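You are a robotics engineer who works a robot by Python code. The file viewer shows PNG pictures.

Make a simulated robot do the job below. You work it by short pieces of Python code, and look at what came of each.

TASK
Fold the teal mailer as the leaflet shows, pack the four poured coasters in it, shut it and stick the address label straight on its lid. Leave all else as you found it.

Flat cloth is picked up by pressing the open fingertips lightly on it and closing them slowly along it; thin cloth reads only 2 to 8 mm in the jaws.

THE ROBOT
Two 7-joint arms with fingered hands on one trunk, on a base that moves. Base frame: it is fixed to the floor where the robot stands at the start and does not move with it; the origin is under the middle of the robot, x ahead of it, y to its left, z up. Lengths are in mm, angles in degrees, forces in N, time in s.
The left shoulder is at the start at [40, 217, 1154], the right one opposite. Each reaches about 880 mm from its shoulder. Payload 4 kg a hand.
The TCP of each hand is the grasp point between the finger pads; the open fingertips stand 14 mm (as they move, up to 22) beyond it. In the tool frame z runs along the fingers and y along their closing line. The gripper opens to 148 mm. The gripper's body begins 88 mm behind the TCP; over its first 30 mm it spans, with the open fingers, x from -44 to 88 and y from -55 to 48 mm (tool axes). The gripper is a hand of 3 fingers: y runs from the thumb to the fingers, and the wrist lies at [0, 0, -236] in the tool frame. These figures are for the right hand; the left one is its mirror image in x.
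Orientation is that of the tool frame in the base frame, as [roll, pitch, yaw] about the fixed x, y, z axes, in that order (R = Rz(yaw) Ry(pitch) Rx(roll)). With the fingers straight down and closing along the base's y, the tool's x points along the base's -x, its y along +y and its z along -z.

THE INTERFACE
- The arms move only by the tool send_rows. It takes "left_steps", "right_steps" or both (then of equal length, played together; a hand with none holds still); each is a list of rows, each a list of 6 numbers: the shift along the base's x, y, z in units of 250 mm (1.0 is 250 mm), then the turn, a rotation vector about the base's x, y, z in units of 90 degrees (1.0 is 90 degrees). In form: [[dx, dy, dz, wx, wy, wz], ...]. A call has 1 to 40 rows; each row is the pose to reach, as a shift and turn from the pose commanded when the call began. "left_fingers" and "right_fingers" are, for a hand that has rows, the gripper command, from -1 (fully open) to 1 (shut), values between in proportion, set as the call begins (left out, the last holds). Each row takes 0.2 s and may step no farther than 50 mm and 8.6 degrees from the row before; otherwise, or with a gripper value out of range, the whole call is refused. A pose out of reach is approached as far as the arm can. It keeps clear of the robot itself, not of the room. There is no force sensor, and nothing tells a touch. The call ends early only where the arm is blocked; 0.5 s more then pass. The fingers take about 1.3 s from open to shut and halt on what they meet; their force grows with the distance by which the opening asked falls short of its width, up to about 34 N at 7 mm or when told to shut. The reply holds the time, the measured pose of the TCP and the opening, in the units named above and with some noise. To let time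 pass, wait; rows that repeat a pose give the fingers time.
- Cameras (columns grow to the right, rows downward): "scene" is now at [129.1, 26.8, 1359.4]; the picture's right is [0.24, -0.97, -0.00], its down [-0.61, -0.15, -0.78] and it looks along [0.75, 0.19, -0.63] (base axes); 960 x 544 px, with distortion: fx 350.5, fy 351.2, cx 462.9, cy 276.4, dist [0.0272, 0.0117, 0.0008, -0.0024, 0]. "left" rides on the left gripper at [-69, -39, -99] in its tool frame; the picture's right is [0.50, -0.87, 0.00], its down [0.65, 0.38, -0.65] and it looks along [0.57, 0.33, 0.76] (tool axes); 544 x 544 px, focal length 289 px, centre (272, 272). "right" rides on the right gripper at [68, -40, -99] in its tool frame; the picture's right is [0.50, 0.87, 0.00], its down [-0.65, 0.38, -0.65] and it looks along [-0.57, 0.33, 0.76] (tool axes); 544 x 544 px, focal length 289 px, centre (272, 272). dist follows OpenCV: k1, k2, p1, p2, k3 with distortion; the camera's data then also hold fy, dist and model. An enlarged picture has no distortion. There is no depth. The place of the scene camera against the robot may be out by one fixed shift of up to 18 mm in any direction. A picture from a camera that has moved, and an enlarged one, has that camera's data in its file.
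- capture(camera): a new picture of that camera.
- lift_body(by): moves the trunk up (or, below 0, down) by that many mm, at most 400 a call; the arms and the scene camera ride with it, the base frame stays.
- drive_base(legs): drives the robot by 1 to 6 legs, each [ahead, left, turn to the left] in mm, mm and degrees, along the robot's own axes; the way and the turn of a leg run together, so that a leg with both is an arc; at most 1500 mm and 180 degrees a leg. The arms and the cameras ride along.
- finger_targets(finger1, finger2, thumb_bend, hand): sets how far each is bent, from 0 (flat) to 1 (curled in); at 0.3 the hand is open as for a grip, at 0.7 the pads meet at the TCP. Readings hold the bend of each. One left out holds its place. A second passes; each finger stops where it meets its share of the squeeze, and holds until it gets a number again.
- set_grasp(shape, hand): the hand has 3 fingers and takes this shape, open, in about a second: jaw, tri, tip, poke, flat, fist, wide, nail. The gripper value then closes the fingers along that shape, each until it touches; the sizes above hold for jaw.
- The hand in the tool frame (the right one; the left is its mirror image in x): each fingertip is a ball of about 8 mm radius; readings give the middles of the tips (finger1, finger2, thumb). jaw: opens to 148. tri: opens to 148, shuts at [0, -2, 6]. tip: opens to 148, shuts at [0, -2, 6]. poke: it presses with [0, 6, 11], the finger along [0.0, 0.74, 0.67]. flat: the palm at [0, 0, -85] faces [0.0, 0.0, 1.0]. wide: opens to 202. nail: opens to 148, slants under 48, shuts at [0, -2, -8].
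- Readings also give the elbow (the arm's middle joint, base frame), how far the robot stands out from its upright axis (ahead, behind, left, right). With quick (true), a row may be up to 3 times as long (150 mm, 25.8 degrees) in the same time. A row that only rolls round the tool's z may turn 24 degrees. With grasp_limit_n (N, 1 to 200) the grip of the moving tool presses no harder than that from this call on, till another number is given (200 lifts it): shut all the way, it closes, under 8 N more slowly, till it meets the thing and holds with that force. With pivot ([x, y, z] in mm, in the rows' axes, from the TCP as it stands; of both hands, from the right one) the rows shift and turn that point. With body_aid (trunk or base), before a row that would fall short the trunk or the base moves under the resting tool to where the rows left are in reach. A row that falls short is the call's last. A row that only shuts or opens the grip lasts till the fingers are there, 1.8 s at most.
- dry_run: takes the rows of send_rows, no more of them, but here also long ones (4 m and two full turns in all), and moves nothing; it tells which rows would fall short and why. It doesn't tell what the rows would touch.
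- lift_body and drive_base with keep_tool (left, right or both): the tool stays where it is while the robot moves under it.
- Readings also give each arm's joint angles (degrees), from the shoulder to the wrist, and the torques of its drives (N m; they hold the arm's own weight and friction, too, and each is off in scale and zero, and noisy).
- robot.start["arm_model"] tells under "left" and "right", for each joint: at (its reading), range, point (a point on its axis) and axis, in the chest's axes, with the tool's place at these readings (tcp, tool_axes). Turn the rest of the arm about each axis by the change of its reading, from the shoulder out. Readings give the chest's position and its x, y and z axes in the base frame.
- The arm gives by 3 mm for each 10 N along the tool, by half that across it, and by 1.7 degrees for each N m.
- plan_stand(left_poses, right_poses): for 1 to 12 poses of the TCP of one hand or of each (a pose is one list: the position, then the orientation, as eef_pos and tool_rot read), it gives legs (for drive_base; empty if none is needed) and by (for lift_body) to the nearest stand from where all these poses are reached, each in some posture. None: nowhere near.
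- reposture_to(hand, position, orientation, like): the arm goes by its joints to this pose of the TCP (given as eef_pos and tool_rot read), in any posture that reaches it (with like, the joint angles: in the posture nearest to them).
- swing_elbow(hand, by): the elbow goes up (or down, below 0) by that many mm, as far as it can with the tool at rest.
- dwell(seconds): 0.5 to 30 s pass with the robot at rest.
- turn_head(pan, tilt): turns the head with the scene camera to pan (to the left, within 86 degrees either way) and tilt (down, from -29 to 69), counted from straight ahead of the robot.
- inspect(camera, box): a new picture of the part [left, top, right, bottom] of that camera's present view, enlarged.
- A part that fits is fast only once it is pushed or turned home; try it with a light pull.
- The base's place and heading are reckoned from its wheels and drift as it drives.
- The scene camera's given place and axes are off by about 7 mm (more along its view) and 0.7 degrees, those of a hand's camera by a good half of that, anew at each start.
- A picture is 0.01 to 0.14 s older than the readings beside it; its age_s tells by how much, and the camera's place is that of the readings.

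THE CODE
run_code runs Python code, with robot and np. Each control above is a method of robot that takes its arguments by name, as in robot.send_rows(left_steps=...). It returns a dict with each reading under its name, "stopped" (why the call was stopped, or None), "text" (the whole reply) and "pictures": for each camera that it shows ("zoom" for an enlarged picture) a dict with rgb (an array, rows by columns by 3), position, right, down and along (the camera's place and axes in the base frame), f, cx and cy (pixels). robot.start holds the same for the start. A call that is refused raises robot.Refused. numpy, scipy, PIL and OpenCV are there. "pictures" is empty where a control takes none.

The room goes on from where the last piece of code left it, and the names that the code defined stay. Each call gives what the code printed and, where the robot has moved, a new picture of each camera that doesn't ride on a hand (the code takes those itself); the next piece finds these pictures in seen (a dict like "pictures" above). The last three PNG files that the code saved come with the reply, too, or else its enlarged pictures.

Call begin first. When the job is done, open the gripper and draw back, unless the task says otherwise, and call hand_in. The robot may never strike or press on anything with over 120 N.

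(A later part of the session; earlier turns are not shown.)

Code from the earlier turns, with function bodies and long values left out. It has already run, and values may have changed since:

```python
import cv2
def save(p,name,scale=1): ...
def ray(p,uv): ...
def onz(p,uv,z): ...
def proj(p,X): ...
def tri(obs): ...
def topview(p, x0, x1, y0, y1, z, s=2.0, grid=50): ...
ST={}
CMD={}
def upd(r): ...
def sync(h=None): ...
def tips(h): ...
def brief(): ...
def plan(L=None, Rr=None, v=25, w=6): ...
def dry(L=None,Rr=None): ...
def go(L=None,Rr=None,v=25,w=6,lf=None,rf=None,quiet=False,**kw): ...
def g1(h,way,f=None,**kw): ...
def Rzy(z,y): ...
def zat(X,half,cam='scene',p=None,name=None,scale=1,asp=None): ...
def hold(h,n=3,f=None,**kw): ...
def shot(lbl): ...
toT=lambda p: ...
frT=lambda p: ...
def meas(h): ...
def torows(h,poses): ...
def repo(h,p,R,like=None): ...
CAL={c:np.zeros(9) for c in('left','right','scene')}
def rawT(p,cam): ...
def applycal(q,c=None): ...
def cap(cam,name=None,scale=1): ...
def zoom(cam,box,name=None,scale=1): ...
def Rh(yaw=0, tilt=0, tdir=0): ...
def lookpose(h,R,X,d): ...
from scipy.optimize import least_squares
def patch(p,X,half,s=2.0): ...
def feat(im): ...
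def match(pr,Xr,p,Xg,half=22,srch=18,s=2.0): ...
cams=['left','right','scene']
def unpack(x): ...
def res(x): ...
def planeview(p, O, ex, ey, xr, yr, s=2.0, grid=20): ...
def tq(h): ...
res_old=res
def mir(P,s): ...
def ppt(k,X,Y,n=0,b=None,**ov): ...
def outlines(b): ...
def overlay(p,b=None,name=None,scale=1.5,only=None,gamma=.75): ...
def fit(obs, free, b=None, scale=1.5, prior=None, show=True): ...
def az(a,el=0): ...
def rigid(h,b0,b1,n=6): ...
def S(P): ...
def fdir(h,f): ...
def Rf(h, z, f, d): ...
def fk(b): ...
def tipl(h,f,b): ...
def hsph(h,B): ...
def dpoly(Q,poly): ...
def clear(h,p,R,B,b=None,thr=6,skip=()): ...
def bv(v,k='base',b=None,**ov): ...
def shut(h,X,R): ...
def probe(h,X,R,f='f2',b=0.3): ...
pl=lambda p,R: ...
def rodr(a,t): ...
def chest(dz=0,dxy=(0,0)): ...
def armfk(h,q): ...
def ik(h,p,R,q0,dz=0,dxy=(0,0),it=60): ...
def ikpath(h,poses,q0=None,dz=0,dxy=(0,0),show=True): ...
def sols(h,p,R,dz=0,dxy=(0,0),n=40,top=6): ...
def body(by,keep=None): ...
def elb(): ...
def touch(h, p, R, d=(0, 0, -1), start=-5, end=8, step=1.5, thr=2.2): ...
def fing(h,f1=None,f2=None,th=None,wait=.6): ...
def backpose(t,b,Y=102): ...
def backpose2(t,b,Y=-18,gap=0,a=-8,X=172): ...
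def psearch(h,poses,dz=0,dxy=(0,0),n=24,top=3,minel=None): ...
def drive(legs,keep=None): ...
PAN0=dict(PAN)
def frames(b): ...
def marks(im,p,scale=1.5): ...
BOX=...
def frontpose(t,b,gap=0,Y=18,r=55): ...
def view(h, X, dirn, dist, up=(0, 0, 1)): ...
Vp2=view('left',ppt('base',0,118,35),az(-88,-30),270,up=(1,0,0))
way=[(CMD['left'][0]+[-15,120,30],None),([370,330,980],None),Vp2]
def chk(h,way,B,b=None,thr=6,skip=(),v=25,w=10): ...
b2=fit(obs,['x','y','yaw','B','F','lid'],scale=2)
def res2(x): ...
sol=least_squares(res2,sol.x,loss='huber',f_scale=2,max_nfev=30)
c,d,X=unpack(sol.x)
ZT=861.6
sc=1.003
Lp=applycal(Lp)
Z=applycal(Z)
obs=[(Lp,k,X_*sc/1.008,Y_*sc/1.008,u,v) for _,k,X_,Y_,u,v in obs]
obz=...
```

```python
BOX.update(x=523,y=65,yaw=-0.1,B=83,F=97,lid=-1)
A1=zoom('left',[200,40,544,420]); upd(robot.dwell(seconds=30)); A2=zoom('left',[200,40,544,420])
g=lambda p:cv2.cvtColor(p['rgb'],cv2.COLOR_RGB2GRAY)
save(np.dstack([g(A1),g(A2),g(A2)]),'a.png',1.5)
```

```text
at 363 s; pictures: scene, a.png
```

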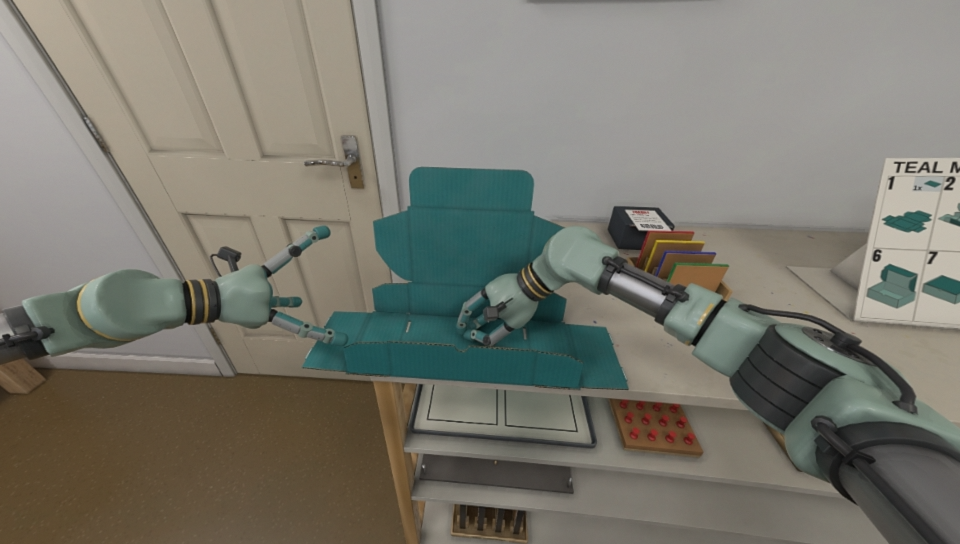

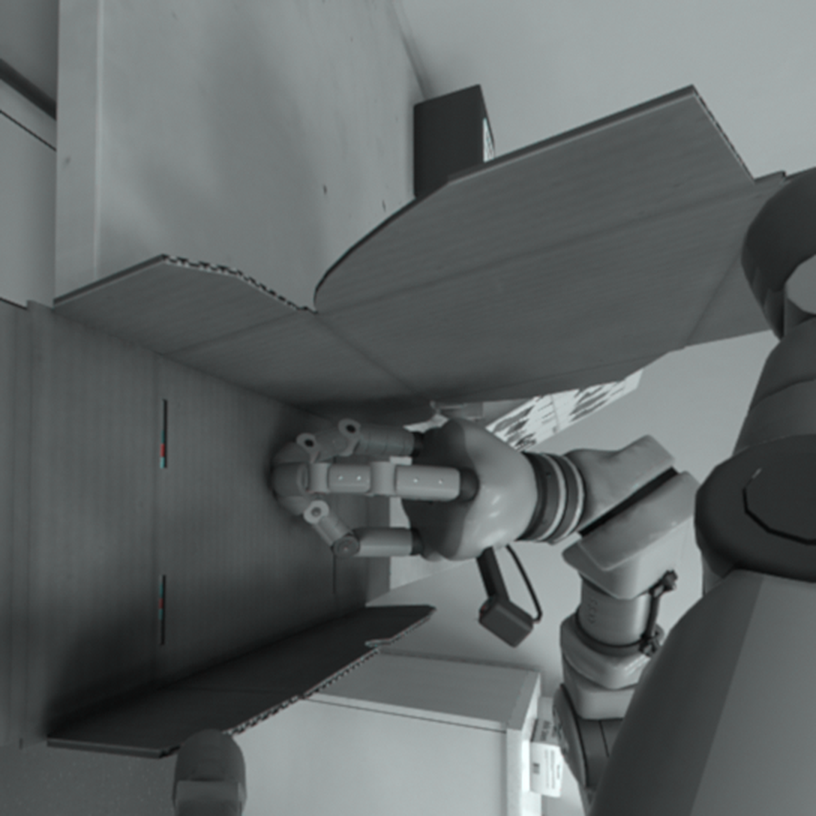

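```python
wl=[([420,400,1000],Rf('left',az(-75,-15),'f2',[-1,0,0]))]
wr=[(CMD['right'][0]+[-15,-10,50],None),([440,-160,990],Rh(60))]
print(chk('left',wl,[.15]*3),chk('right',wr,[.7]*3,skip=('base','table')),dry(L=wl),dry(Rr=wr))
go(Rr=wr,v=20,w=8,quiet=True); go(L=wl,v=25,w=8,quiet=True)
fing('left',.7,.32,.7)
drive([[110,0,0]])
# three-finger hold on the right side panels
RH3=Rf('right',[0,0,-1],'f2',[0,1,0]); PH3=(ppt('base',0,-226,1.4+5+6),RH3)
print(clear('right',*PH3,[.53]*3,dict(BOX,B=135),thr=8),dry(Rr=[(PH3[0]+[0,0,50],RH3),PH3]))
```

```text
0 0 every row is in reach every row is in reach
left [[-8.3, 5.1, 6.2], [67.9, 39.4, 6.2], [-0.3, -8.8, 5.7]]
None [] [48.8 24.9  0. ] -0.1999999999999993
L [531.8 398.5 998.9] err [0. 0. 0.] 0.0deg gap 0.0 J [ 67  78 -74  80 -42  85 -92]
R [ 549.2 -161.7  990.4] err [0. 0. 0.] 0.0deg gap 0.0 J [  90   37  -72  100  145 -137  -35]
oR/f2d:4 oR/f2T:-3 sR/f2d:6 sR/f2T:-1 iR/f1d:4 iR/f1T:-3 iR/f2T:4 iR/thd:4 iR/thT:-3 table/f1d:6 table/f1T:-0 table/f2d:6 table/f2T:-0 table/thd:6 table/thT:-0 every row is in reach
at 373 s; pictures: scene
```

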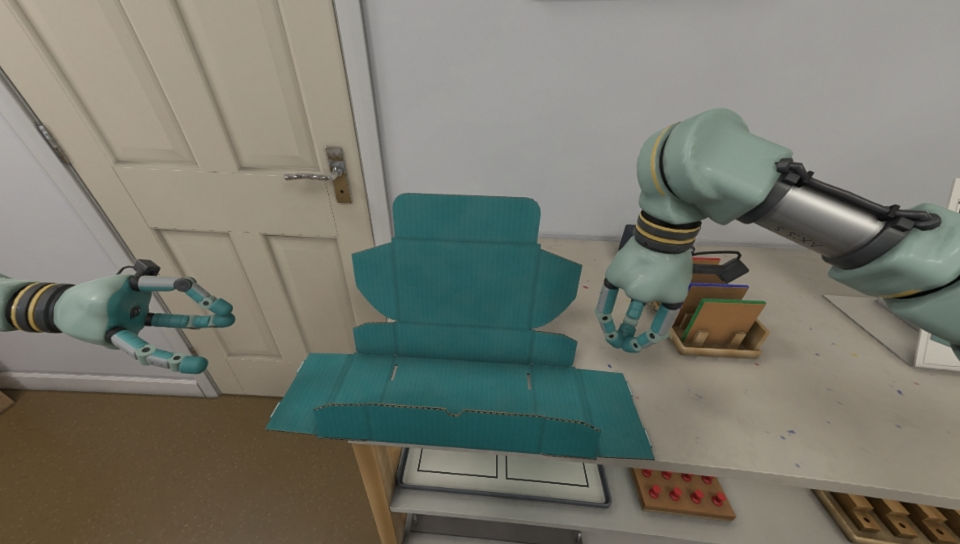

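```python
def hsph(h,B):
    out=[]
    for f,b in zip(('f1','f2','th'),B):
        J=np.vstack([[39,-86],fk(b)]); P=J[:,:1]*fdir(h,f)+J[:,1:]*np.array([0,0,1.])
        P[3]-=3*(P[3]-P[2])/np.linalg.norm(P[3]-P[2])
        for i,(n,r) in enumerate([(5,10.5),(3,9.5),(2,8.5)]):
            for t in np.arange(n)/n: out.append((f+'pmd'[i],P[i]+(P[i+1]-P[i])*t,11.5 if (i==1 and t==0) else r))
        out.append((f+'T',P[3],8))
    for a in np.radians(np.arange(0,360,30)):
        for r,z in((36,-98),(32,-120),(22,-140)): out.append(('palm',np.array([r*np.cos(a),r*np.sin(a),z]),12))
    for z in(-160,-185,-210,-240): out.append(('wrist',np.array([0,0,z]),36 if z>-200 else 45))
    cd=fdir(h,'cam')
    for r,z,q in((86,-110,17),(58,-114,9),(72,-114,9),(82,-130,6)): out.append(('cam',cd*r+[0,0,z],q))
    return [o[0] for o in out],np.array([o[1] for o in out]),np.array([o[2] for o in out])
Z=zoom('scene',[250,180,680,480]); overlay(Z,name='a.png')
fing('right',.45,.5,.45)
go(Rr=[(PH3[0]+[0,0,25],RH3)],v=25,w=8,quiet=True)
go(Rr=[(PH3[0]+[0,0,-5],RH3)]+[(None,None)]*2,v=5); print(tips('right')[:,2],tq('right'))
W=[backpose2(80,BOX,Y=230,gap=15),backpose2(80,BOX,Y=-25,gap=10)]
print(chk('left',W,[.7,.32,.7]),dry(L=W+[backpose2(t,BOX,Y=-25) for t in(90,110,135)]))
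```

```text
right [[47.5, 27.2, 5.4], [-38.5, 22.4, 6.2], [0.1, -54.2, 6.5]]
L [530.8 398.9 999.8] err [-1.   0.4  0.9] 0.1deg gap 0.0 J [ 67  78 -74  80 -42  85 -92]
R [ 523.9 -161.5  877.7] err [ 1.3 -0.5  7.3] 0.4deg gap 79.8 J [  71   39  -67  108  127 -131  -38]
[872.2 871.6 872.3] [ 9.3  0.7  1.5  0.2  0.3  0.2 -0. ]
0 left hand would fall short: row 1, 2 (row 1: the arm is stretched; short by 89.0 mm and 12.0 degrees; another posture of the arm reaches the last pose; with body_aid the robot looks for a place from which the rows are in reach)
at 379 s; pictures: scene, a.png
```

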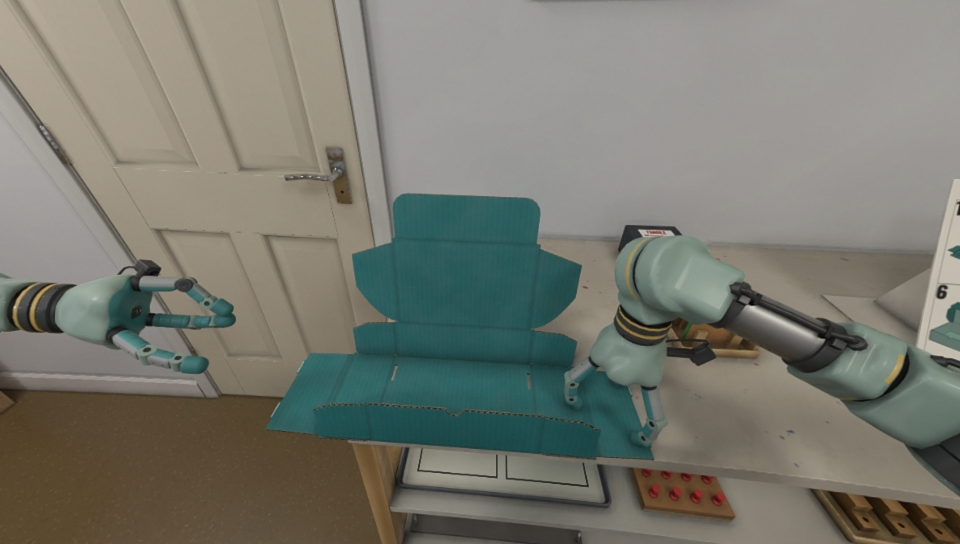

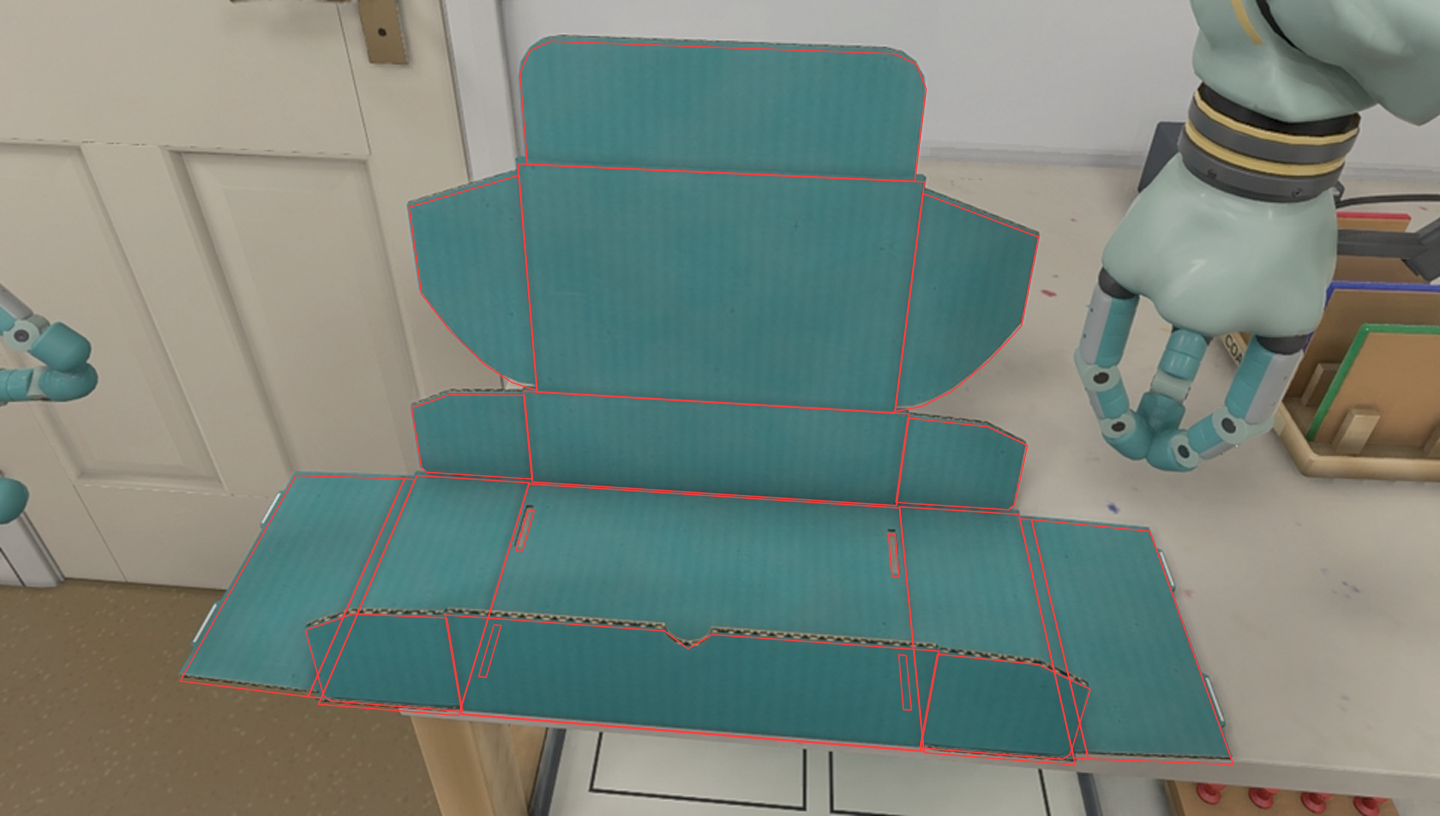

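```python
def backpose3(t,b,Y=-18,gap=0,a=8,X=170,pit=10):
    zd=bv(az(-90+a,-pit),b=b); tt=np.interp(t,[40,90,135],[92,100,125])
    R=Rf('left',zd,'f2',bv([0,0,1],'B',b=b,B=tt)); return probe('left',ppt('B',X,Y,-9-gap,b=b,B=t),R,b=0.2)
fing('left',None,.2,None)
W=[backpose3(82,BOX,Y=230,gap=0,a=40,pit=15),backpose3(82,BOX,Y=170,gap=25,a=32,pit=15),backpose3(82,BOX,Y=80,gap=20,a=20),backpose3(82,BOX,Y=-20,gap=10)]
print(chk('left',W,[.7,.2,.7],thr=4),dry(L=W+[backpose3(t,BOX) for t in(90,110,135)]))
ikpath('left',W+[backpose3(t,BOX) for t in(90,110,135)]);
```

```text
left [[-6.6, 2.9, 5.7], [81.0, 47.1, 0.0], [-0.3, -8.8, 5.7]]
0 every row is in reach
[ 69  62 -73  78 -41  43 -79] 0
[ 72  51 -74  67 -43  51 -81] 0
[ 71  38 -74  58 -40  60 -87] 0
[ 74  23 -77  45 -43  71 -90] 0
[ 73  28 -76  57 -42  63 -86] 0
[ 71  34 -75  73 -44  53 -87] 0
[ 68  40 -74  88 -46  44 -92] 0
at 380 s; pictures: scene
```

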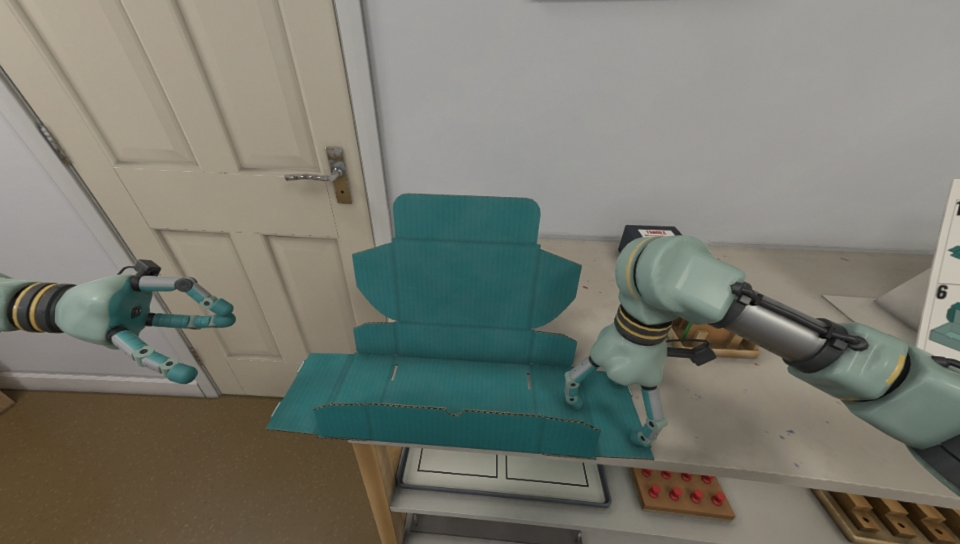

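```python
go(L=W,v=20,w=6,quiet=True)
go(L=[backpose3(t,BOX,X=np.interp(t,[83,135],[176,166])) for t in(85,90,95,100,105,110,115,120,125,130,134)],v=9); hold('left',3); print(tq('right'))
BOX['B']=129;BOX['lid']=6
Z=zoom('scene',[250,180,680,480]); overlay(Z,name='a.png'); Rp=cap('right'); overlay(Rp,name='b.png');
```

```text
L [621.5  49.9 990.1] err [-0.6  1.7  1.4] 0.4deg gap 0.0 J [ 68  40 -72  89 -48  44 -90]
R [ 523.8 -161.8  878.1] err [ 1.2 -0.8  7.7] 0.7deg gap 80.0 J [  71   39  -67  108  127 -131  -38]
[9.7 0.2 1.4 0.  0.2 0.  0. ]
at 391 s; pictures: scene, a.png, b.png
```

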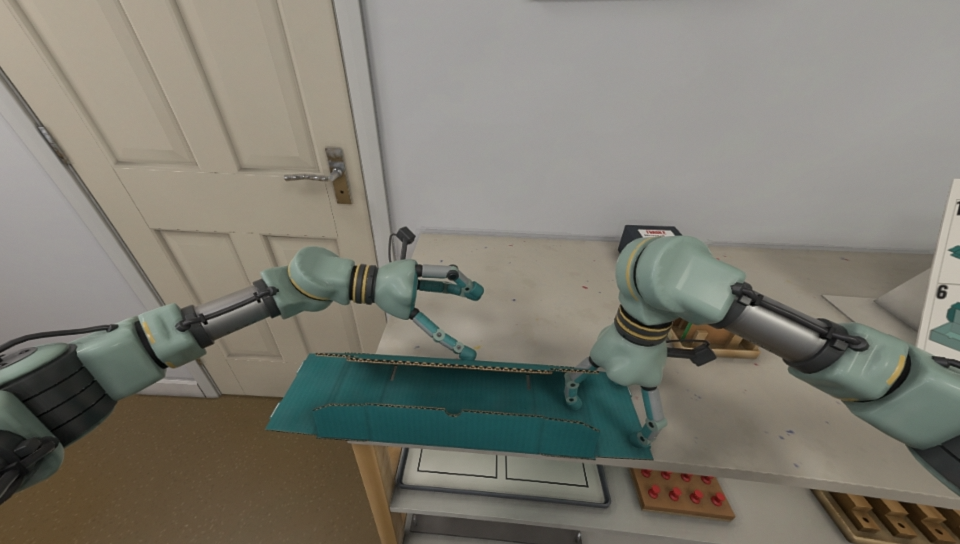

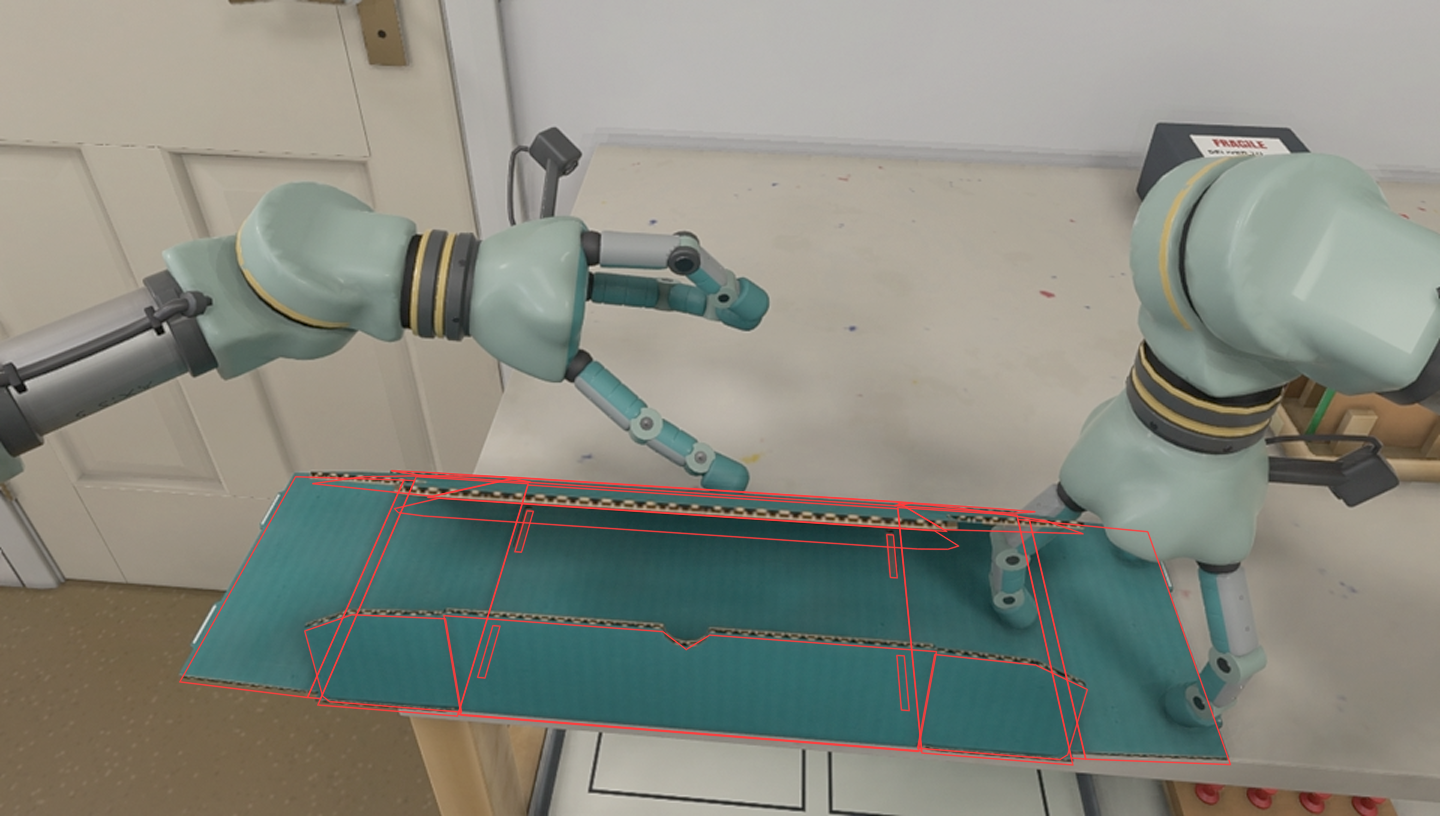

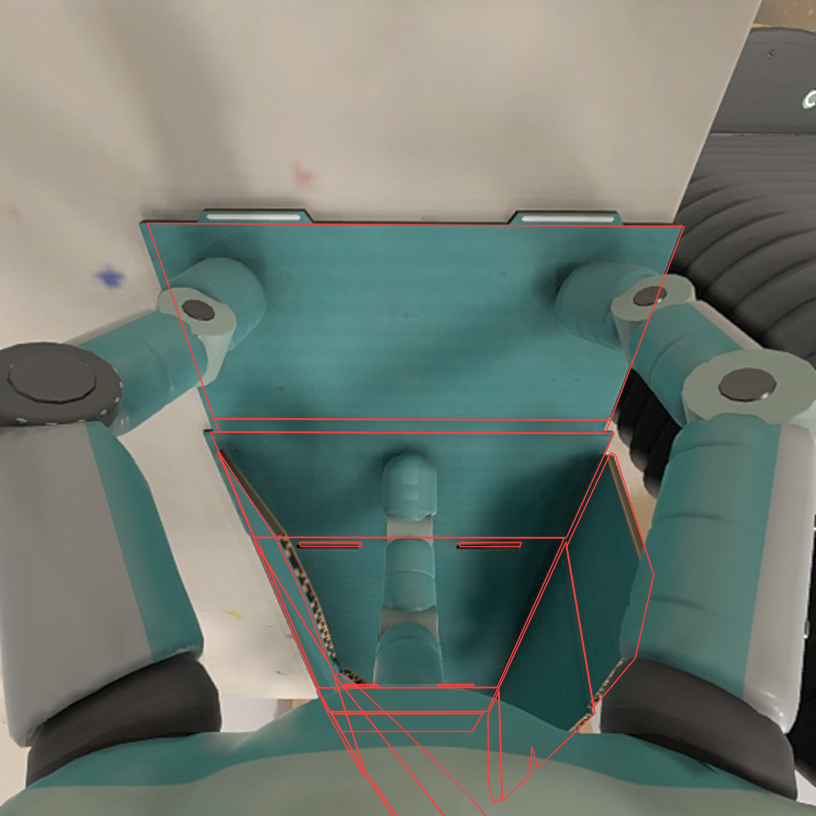

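```python
go(L=[backpose3(137,BOX,X=166)],v=5,quiet=True); hold('left',3)
go(L=[backpose3(t,BOX,X=168,gap=g) for t,g in((125,0),(110,2),(95,6),(85,14))],v=10,quiet=True); upd(robot.dwell(seconds=1.5))
BOX['B']=92;BOX['lid']=0
Z=zoom('scene',[250,180,680,480]); overlay(Z,name='a.png'); Rp=cap('right'); overlay(Rp,name='b.png');
```

```text
at 397 s; pictures: scene, a.png, b.png
```

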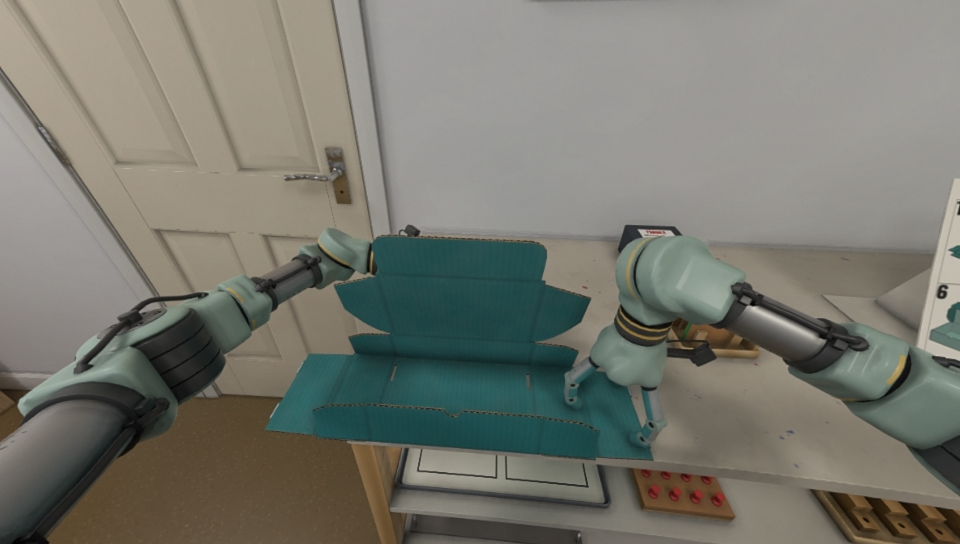

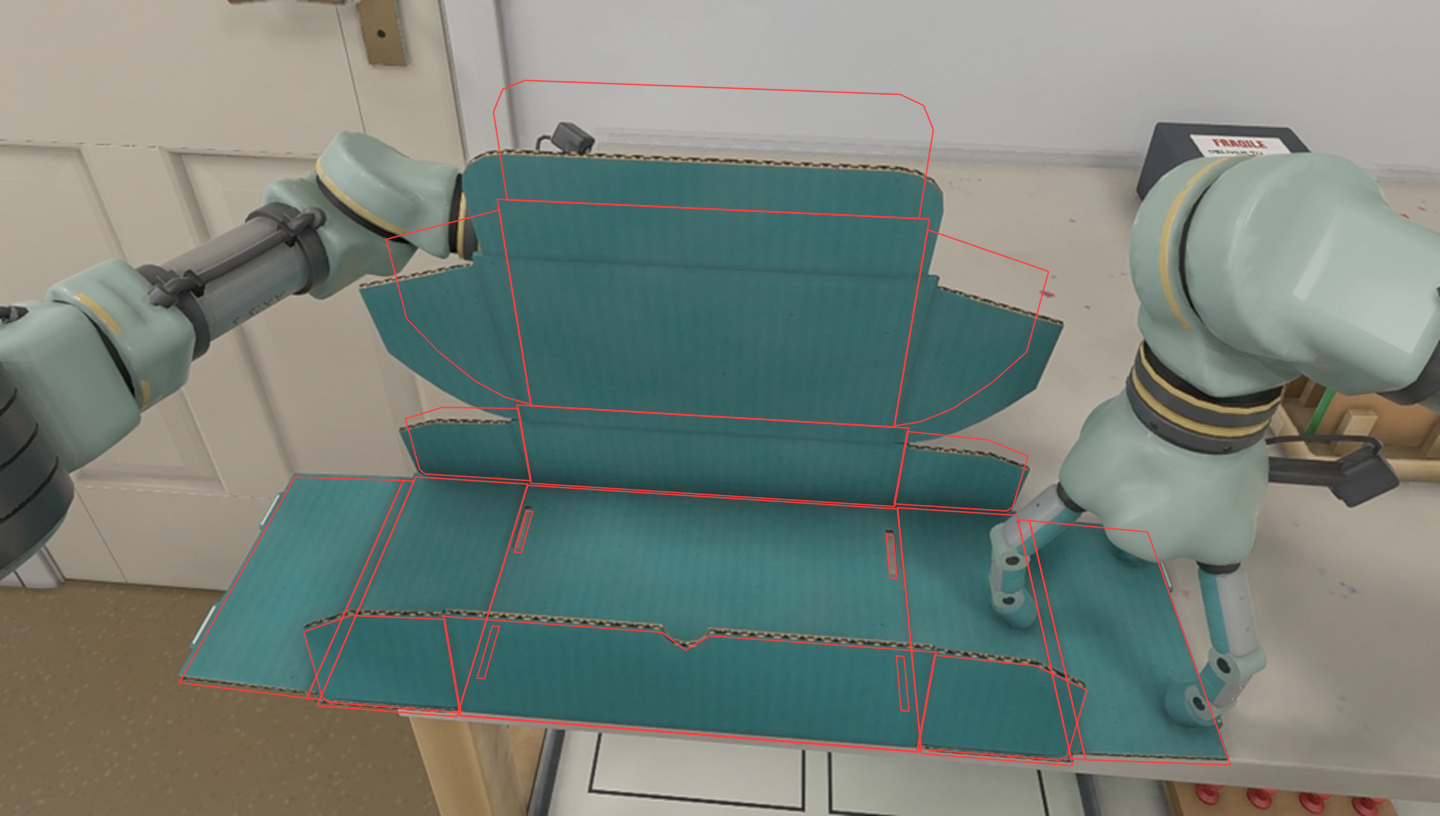

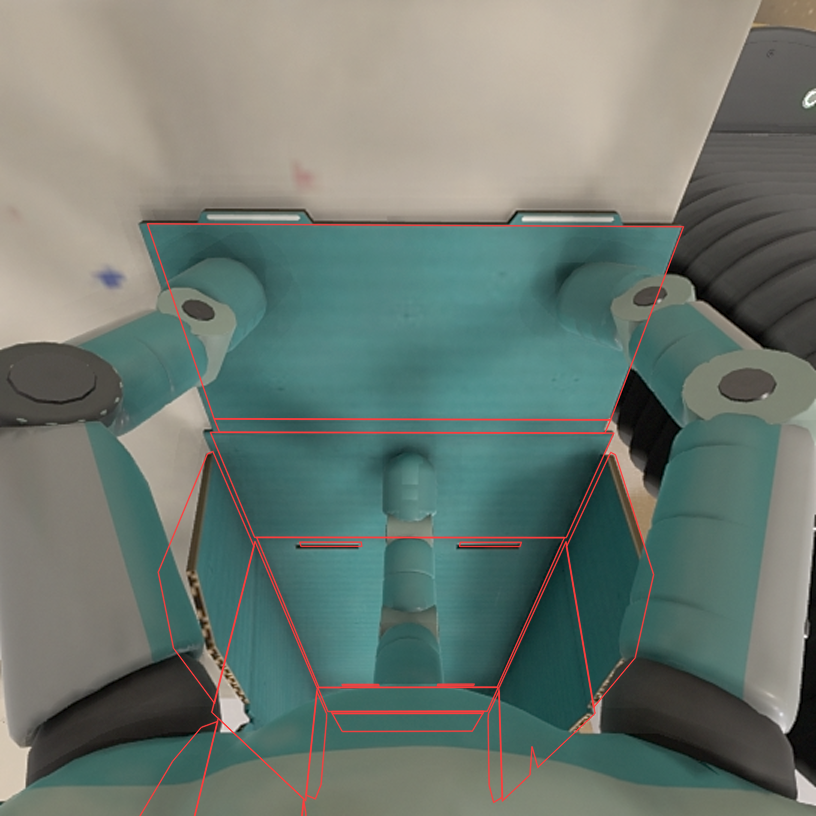

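```python
BOX=fit(S([(Z,'eBL',130,187,400,429),(Z,'eBR',130,-187,1028,467),(Z,'lid',295.5,107,474,255),(Z,'lid',295.5,-107,938,277),(Z,'dL',267,170,360,287),(Z,'dR',267,-170,1062,323)]),['B','lid'])
go(L=[backpose3(88,BOX,Y=80,gap=20,a=20),backpose3(88,BOX,Y=170,gap=25,a=32,pit=15),backpose3(88,BOX,Y=250,gap=0,a=40,pit=15)],v=25,quiet=True)
hold('left',6,f=1,grasp_limit_n=12)
RS=Rf('left',az(-35,-35),'cam',[0,0,1])
def pushB(t,gap=0,Y=-10): return shut('left',ppt('B',168,Y,1.4+6+gap,B=t),RS)
W=[([500,340,1020],RS),([470,200,1000],RS),pushB(104,gap=25)]
print(chk('left',W,[.7]*3),dry(L=W+[pushB(65)]),clear('left',*pushB(65),[.7]*3,dict(BOX,B=65)))
```

```text
{'B': 100.9, 'lid': 3.1} res [0 2 1 2 2 1]
0 left hand would fall short: row 3, 4, 5 (row 3: joint 4 at its end (1 is at the shoulder); short by 69.0 mm and 0.0 degrees; another posture of the arm reaches the last pose; with body_aid the robot looks for a place from which the rows are in reach) lid/f1m:2 lid/f1d:-4 lid/f1T:-5 lid/f2d:5 lid/f2T:0 lid/thT:3
at 407 s; pictures: scene
```

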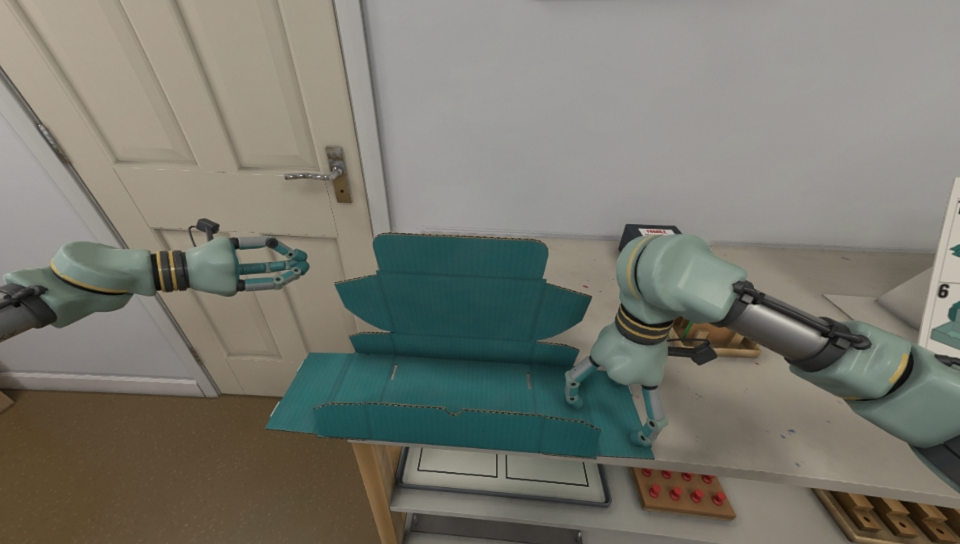

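```python
RS=Rf('left',az(-52,-32),'cam',[0,0,1])
W=[([525,350,1010],RS),([515,200,985],RS),pushB(102,gap=22)]
t=dry(L=W+[pushB(65)]); n=chk('left',W,[.7]*3); print(n,t,clear('left',*pushB(68),[.7]*3,dict(BOX,B=68,lid=0)))
if n==0 and 'every' in t:
    go(L=W,v=25,w=8,quiet=True)
    go(L=[pushB(t,gap=3) for t in range(100,67,-4)],v=8); hold('left',2)
    b=dict(BOX,B=70,lid=-4); Z=zoom('scene',[250,150,680,480]); a=overlay(Z,b,scale=1)
    go(L=[pushB(t,gap=g) for t,g in((80,5),(90,10),(100,20))],v=10,quiet=True); upd(robot.dwell(seconds=1))
    BOX.update(B=92,lid=0); Z=zoom('scene',[250,150,680,480]); overlay(Z,name='b.png'); save(a,'a.png')
```

```text
17 [538.2 106.  962. ] lid/f1m:5
18 [544.   82.5 956.3] lid/f1p:6 lid/f1m:1
19 [549.8  59.  950.6] lid/f1p:2 lid/f1m:-3
3 every row is in reach B/f2T:6 lid/f1m:-3 lid/f1d:-5 lid/f1T:-6 lid/f2d:3 lid/f2T:-0 lid/thT:6
at 407 s; pictures: scene
```

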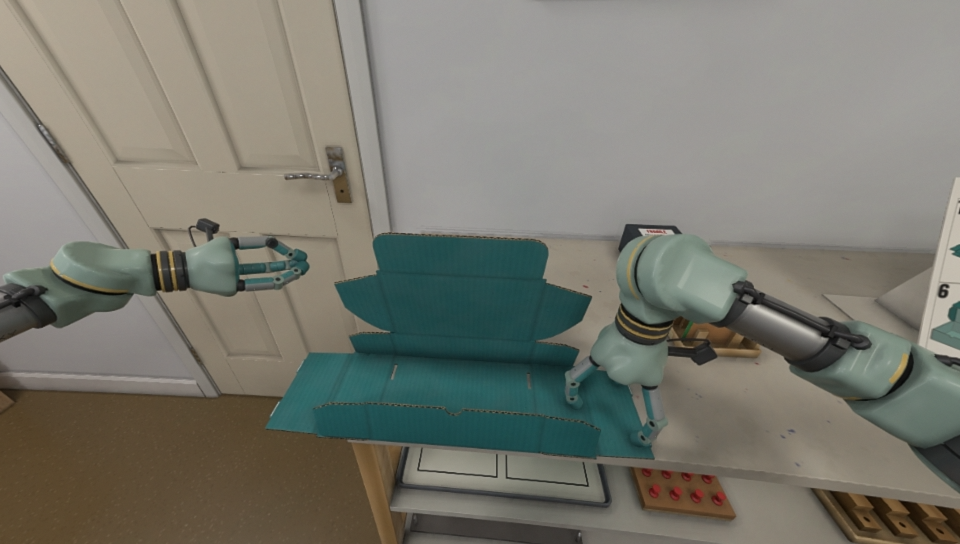

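```python
fing('left',.7,.25,.7)
RS=Rf('left',az(-75,-28),'f2',[1,0,-.2])
def pushB(t,gap=0,Y=-15): return probe('left',ppt('B',168,Y,1.4+7+gap,B=t),RS,b=.25)
W=[([500,380,1010],RS),([470,200,995],RS),pushB(102,gap=14)]
t=dry(L=W+[pushB(65)]); n=chk('left',W,[.7,.25,.7]); print(n,t,clear('left',*pushB(68),[.7,.25,.7],dict(BOX,B=68,lid=0)))
if n==0 and 'every' in t:
    go(L=W,v=25,w=8,quiet=True)
    go(L=[pushB(t) for t in range(100,67,-4)],v=8); hold('left',2)
    b=dict(BOX,B=70,lid=-4); Z=zoom('scene',[250,150,680,480]); a=overlay(Z,b,scale=1)
    go(L=[pushB(t,gap=g) for t,g in((80,3),(90,6),(100,14))],v=10,quiet=True); upd(robot.dwell(seconds=1))
    BOX.update(B=92,lid=0); Z=zoom('scene',[250,150,680,480]); overlay(Z,name='b.png'); save(a,'a.png')
```

```text
left [[-6.8, 4.9, 6.3], [50.1, 29.6, 12.5], [-0.2, -7.3, 6.1]]
31 [474.2  49.  959.7] F/thm:3
32 [474.9  27.5 954.7] F/thm:-3 F/thd:1
2 left hand would fall short: row 2, 3, 4, 5, 6 (row 2: joint 7 at its end (1 is at the shoulder); short by 21.0 mm and 19.0 degrees; another posture of the arm reaches the last pose; with body_aid the robot looks for a place from which the rows are in reach) lid/f2d:5 lid/f2T:1
at 409 s; pictures: scene
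```

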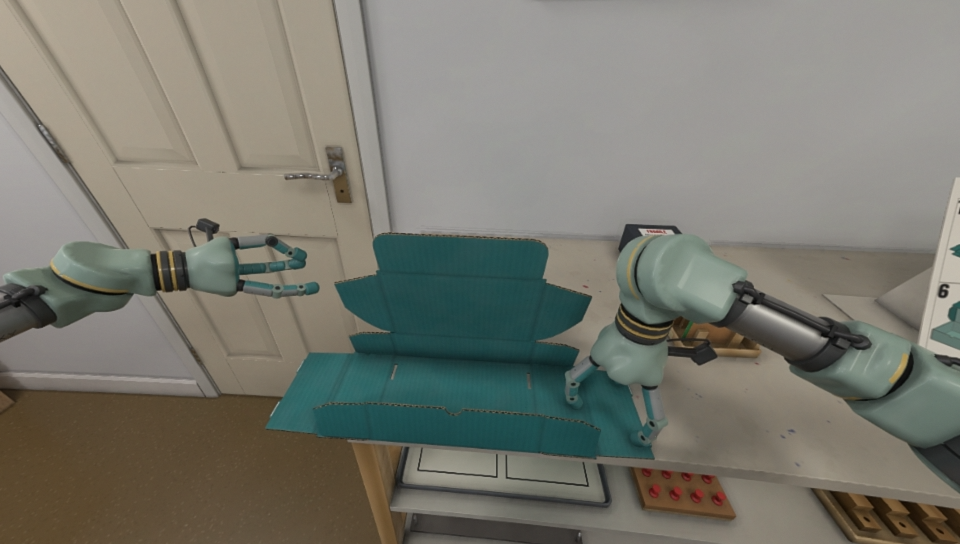

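```python
fing('left',.3,.7,.7,wait=1.5)
RS=Rf('left',az(-75,-28),'f1',[1,0,-.35])
def pushB(t,gap=0,Y=-15): return probe('left',ppt('B',170,Y,1.4+7+gap,B=t),RS,f='f1',b=.3)
W=[([500,380,1010],RS),([480,200,1000],RS),pushB(102,gap=12)]
t=dry(L=W+[pushB(65)]); n=chk('left',W,[.3,.7,.7],thr=4); print(n,t,clear('left',*pushB(68),[.3,.7,.7],dict(BOX,B=68,lid=0)))
if n==0 and 'every' in t:
    go(L=W,v=25,w=8,quiet=True)
    go(L=[pushB(t) for t in range(100,67,-4)],v=8); hold('left',2)
    b=dict(BOX,B=70,lid=-4); Z=zoom('scene',[250,150,680,480]); a=overlay(Z,b,scale=1)
    go(L=[pushB(t,gap=g) for t,g in((80,3),(90,6),(100,12))],v=10,quiet=True); upd(robot.dwell(seconds=1))
    BOX.update(B=92,lid=0); Z=zoom('scene',[250,150,680,480]); overlay(Z,name='b.png'); save(a,'a.png')
```

```text
left [[-68.7, 39.1, 8.8], [7.9, 5.1, 6.1], [-0.2, -7.3, 6.1]]
0 every row is in reach lid/f1d:4 lid/f1T:1
L [550.2  27.  972. ] err [-0.4 -0.   2.1] 0.3deg gap 69.4 J [  77   44  -83  115 -100   36  -38]
R [ 524.  -159.6  877.3] err [1.4 1.4 6.9] 1.0deg gap 79.1 J [  71   39  -67  108  127 -131  -38]
at 424 s; pictures: scene, b.png, a.png
```

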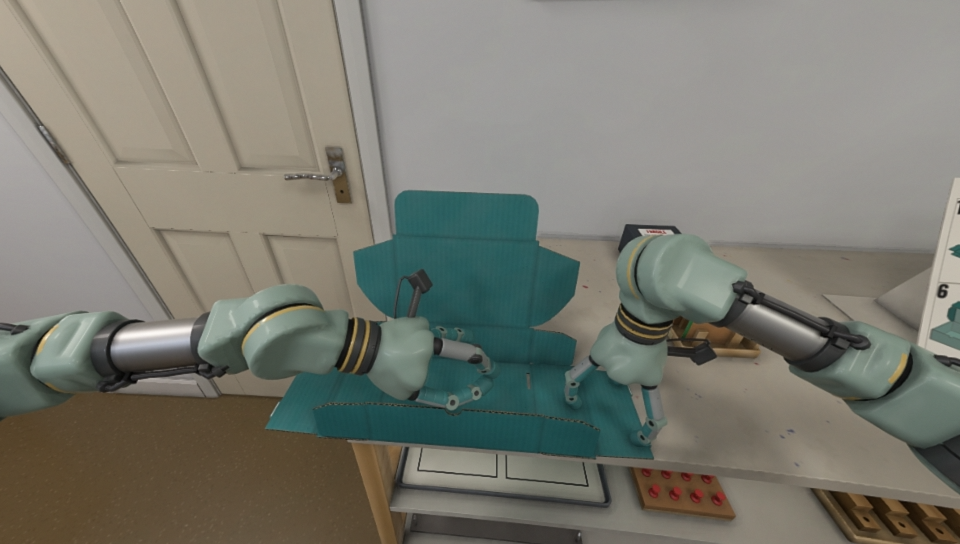

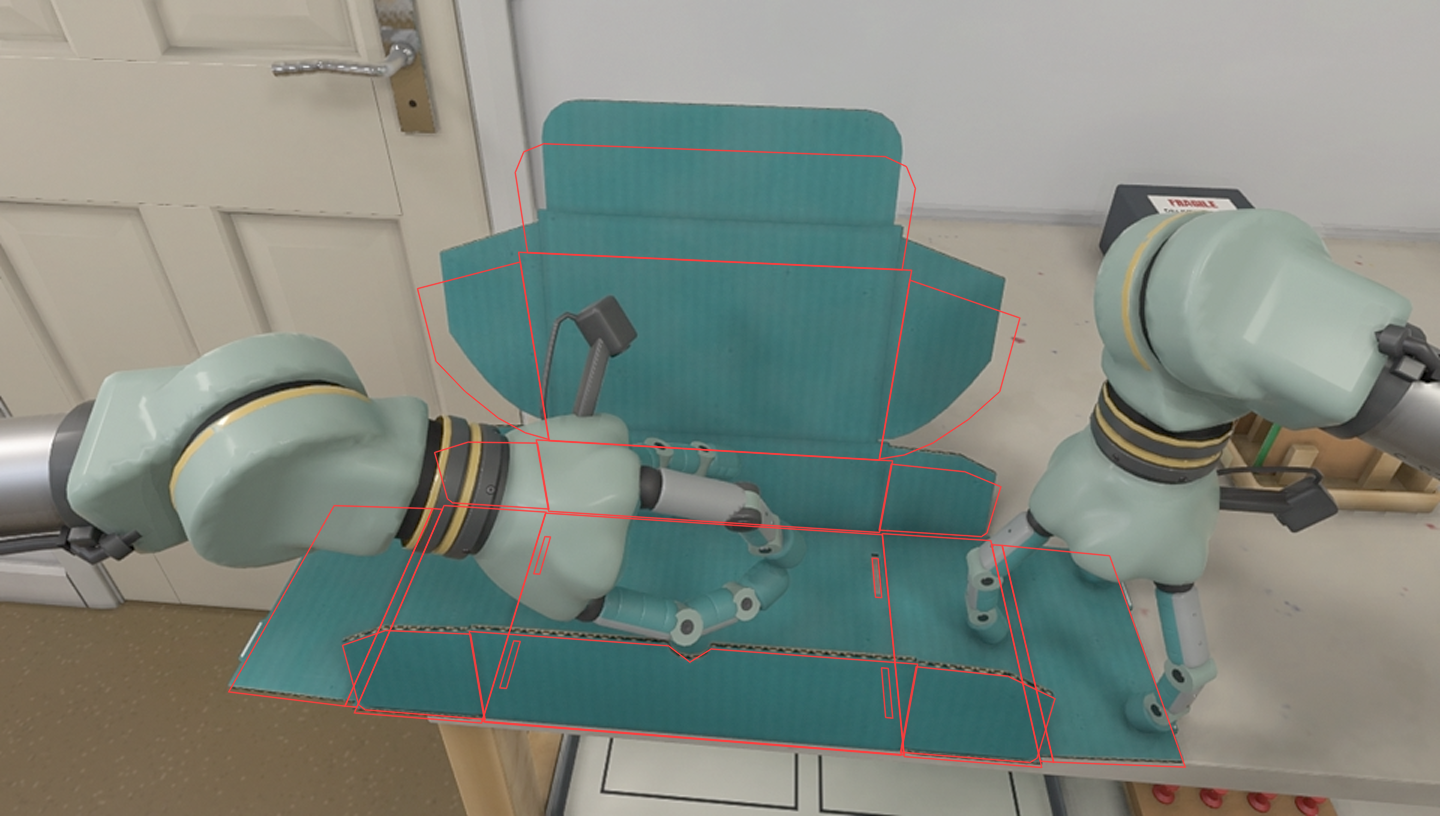

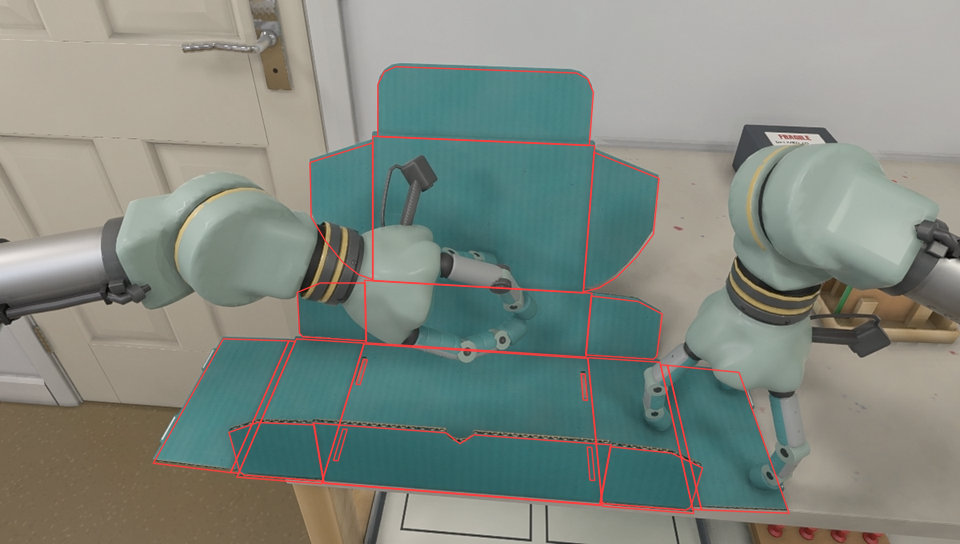

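```python
BOX=fit(S([(Z,'eBR',130,-187,995,472),(Z,'lid',295.5,107,538,209),(Z,'lid',295.5,-107,903,226),(Z,'dL',267,170,441,254),(Z,'dR',267,-170,1005,278)]),['B','lid'])
go(Rr=[(None,None)],L=[([520,60,1020],RS)],v=20,quiet=True)
hold('left',2,grasp_limit_n=200)
fing('left',.7,.3,.7,wait=1.5)
RS2=Rf('left',az(-90,-40),'f2',[-1,0,-.5])
def pushF(t,gap=0,Y=-22): return probe('left',ppt('F',-137,Y,1.4+7+gap,F=t),RS2,f='f2',b=.3)
W=[(pushF(100,gap=14)[0]+[0,0,40],RS2),pushF(100,gap=10)]
t=dry(L=W+[pushF(75)]); n=chk('left',W,[.7,.3,.7],thr=4); print(n,t,clear('left',*pushF(77),[.7,.3,.7],dict(BOX,F=77)))
if n==0 and 'every' in t:
    go(L=W,v=20,w=8,quiet=True)
    go(L=[pushF(t) for t in (98,93,88,83,79,77)],v=5); hold('left',2)
    b=dict(BOX,F=77); Z=zoom('scene',[250,300,680,480]); a=overlay(Z,b,scale=1)
    go(L=[pushF(t,gap=g) for t,g in((85,3),(98,10))],v=6,quiet=True); upd(robot.dwell(seconds=1))
    BOX.update(F=88); Rp=cap('right'); overlay(Rp,name='b.png'); Z=zoom('scene',[250,300,680,480]); save(np.vstack([a,overlay(Z,scale=1)]),'a.png')
```

```text
{'B': 77.3, 'lid': 2.0} res [1 6 4 3 3]
left [[-8.2, 4.9, 6.3], [70.0, 40.9, 6.1], [-0.2, -7.3, 6.1]]
2 [554.3  28.8 986. ] lid/cam:-9 tuck/cam:-9
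3 [552.4  28.8 966.3] lid/cam:-10 tuck/cam:4
4 [550.4  28.8 946.7] lid/cam:-12
3 every row is in reach F/f2d:1 F/f2T:0
at 429 s; pictures: scene
```

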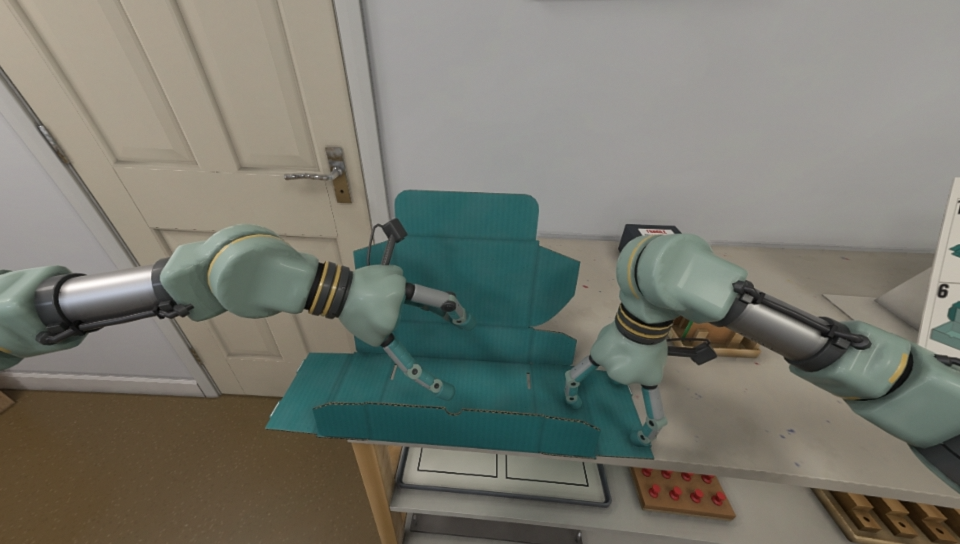

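```python
RS2=Rf('left',az(-88,-35),'f2',[-.55,0,-1])
W=[(pushF(100,gap=14)[0]+[0,0,40],RS2),pushF(100,gap=10)]
t=dry(L=W+[pushF(75)]); n=chk('left',W,[.7,.3,.7],thr=4); print(n,t,clear('left',*pushF(77),[.7,.3,.7],dict(BOX,F=77)))
if n==0 and 'every' in t:
    go(L=W,v=20,w=8,quiet=True)
    go(L=[pushF(t) for t in (98,93,88,83,79,77)],v=5); hold('left',2)
    b=dict(BOX,F=77); Z=zoom('scene',[250,300,680,480]); a=overlay(Z,b,scale=1)
    go(L=[pushF(t,gap=g) for t,g in((85,3),(98,10))],v=6,quiet=True); upd(robot.dwell(seconds=1))
    BOX.update(F=88); Rp=cap('right'); overlay(Rp,name='b.png'); Z=zoom('scene',[250,300,680,480]); save(np.vstack([a,overlay(Z,scale=1)]),'a.png')
```

```text
0 every row is in reach F/f2d:1 F/f2T:-0
L [486.1  10.9 984.7] err [-0.3  0.4  0.9] 0.6deg gap 0.0 J [ 84  42 -84 119 -92  46 -56]
R [ 524.2 -159.7  877.5] err [1.6 1.3 7.1] 1.0deg gap 79.5 J [  72   39  -67  108  128 -131  -38]
at 437 s; pictures: scene, b.png, a.png
```

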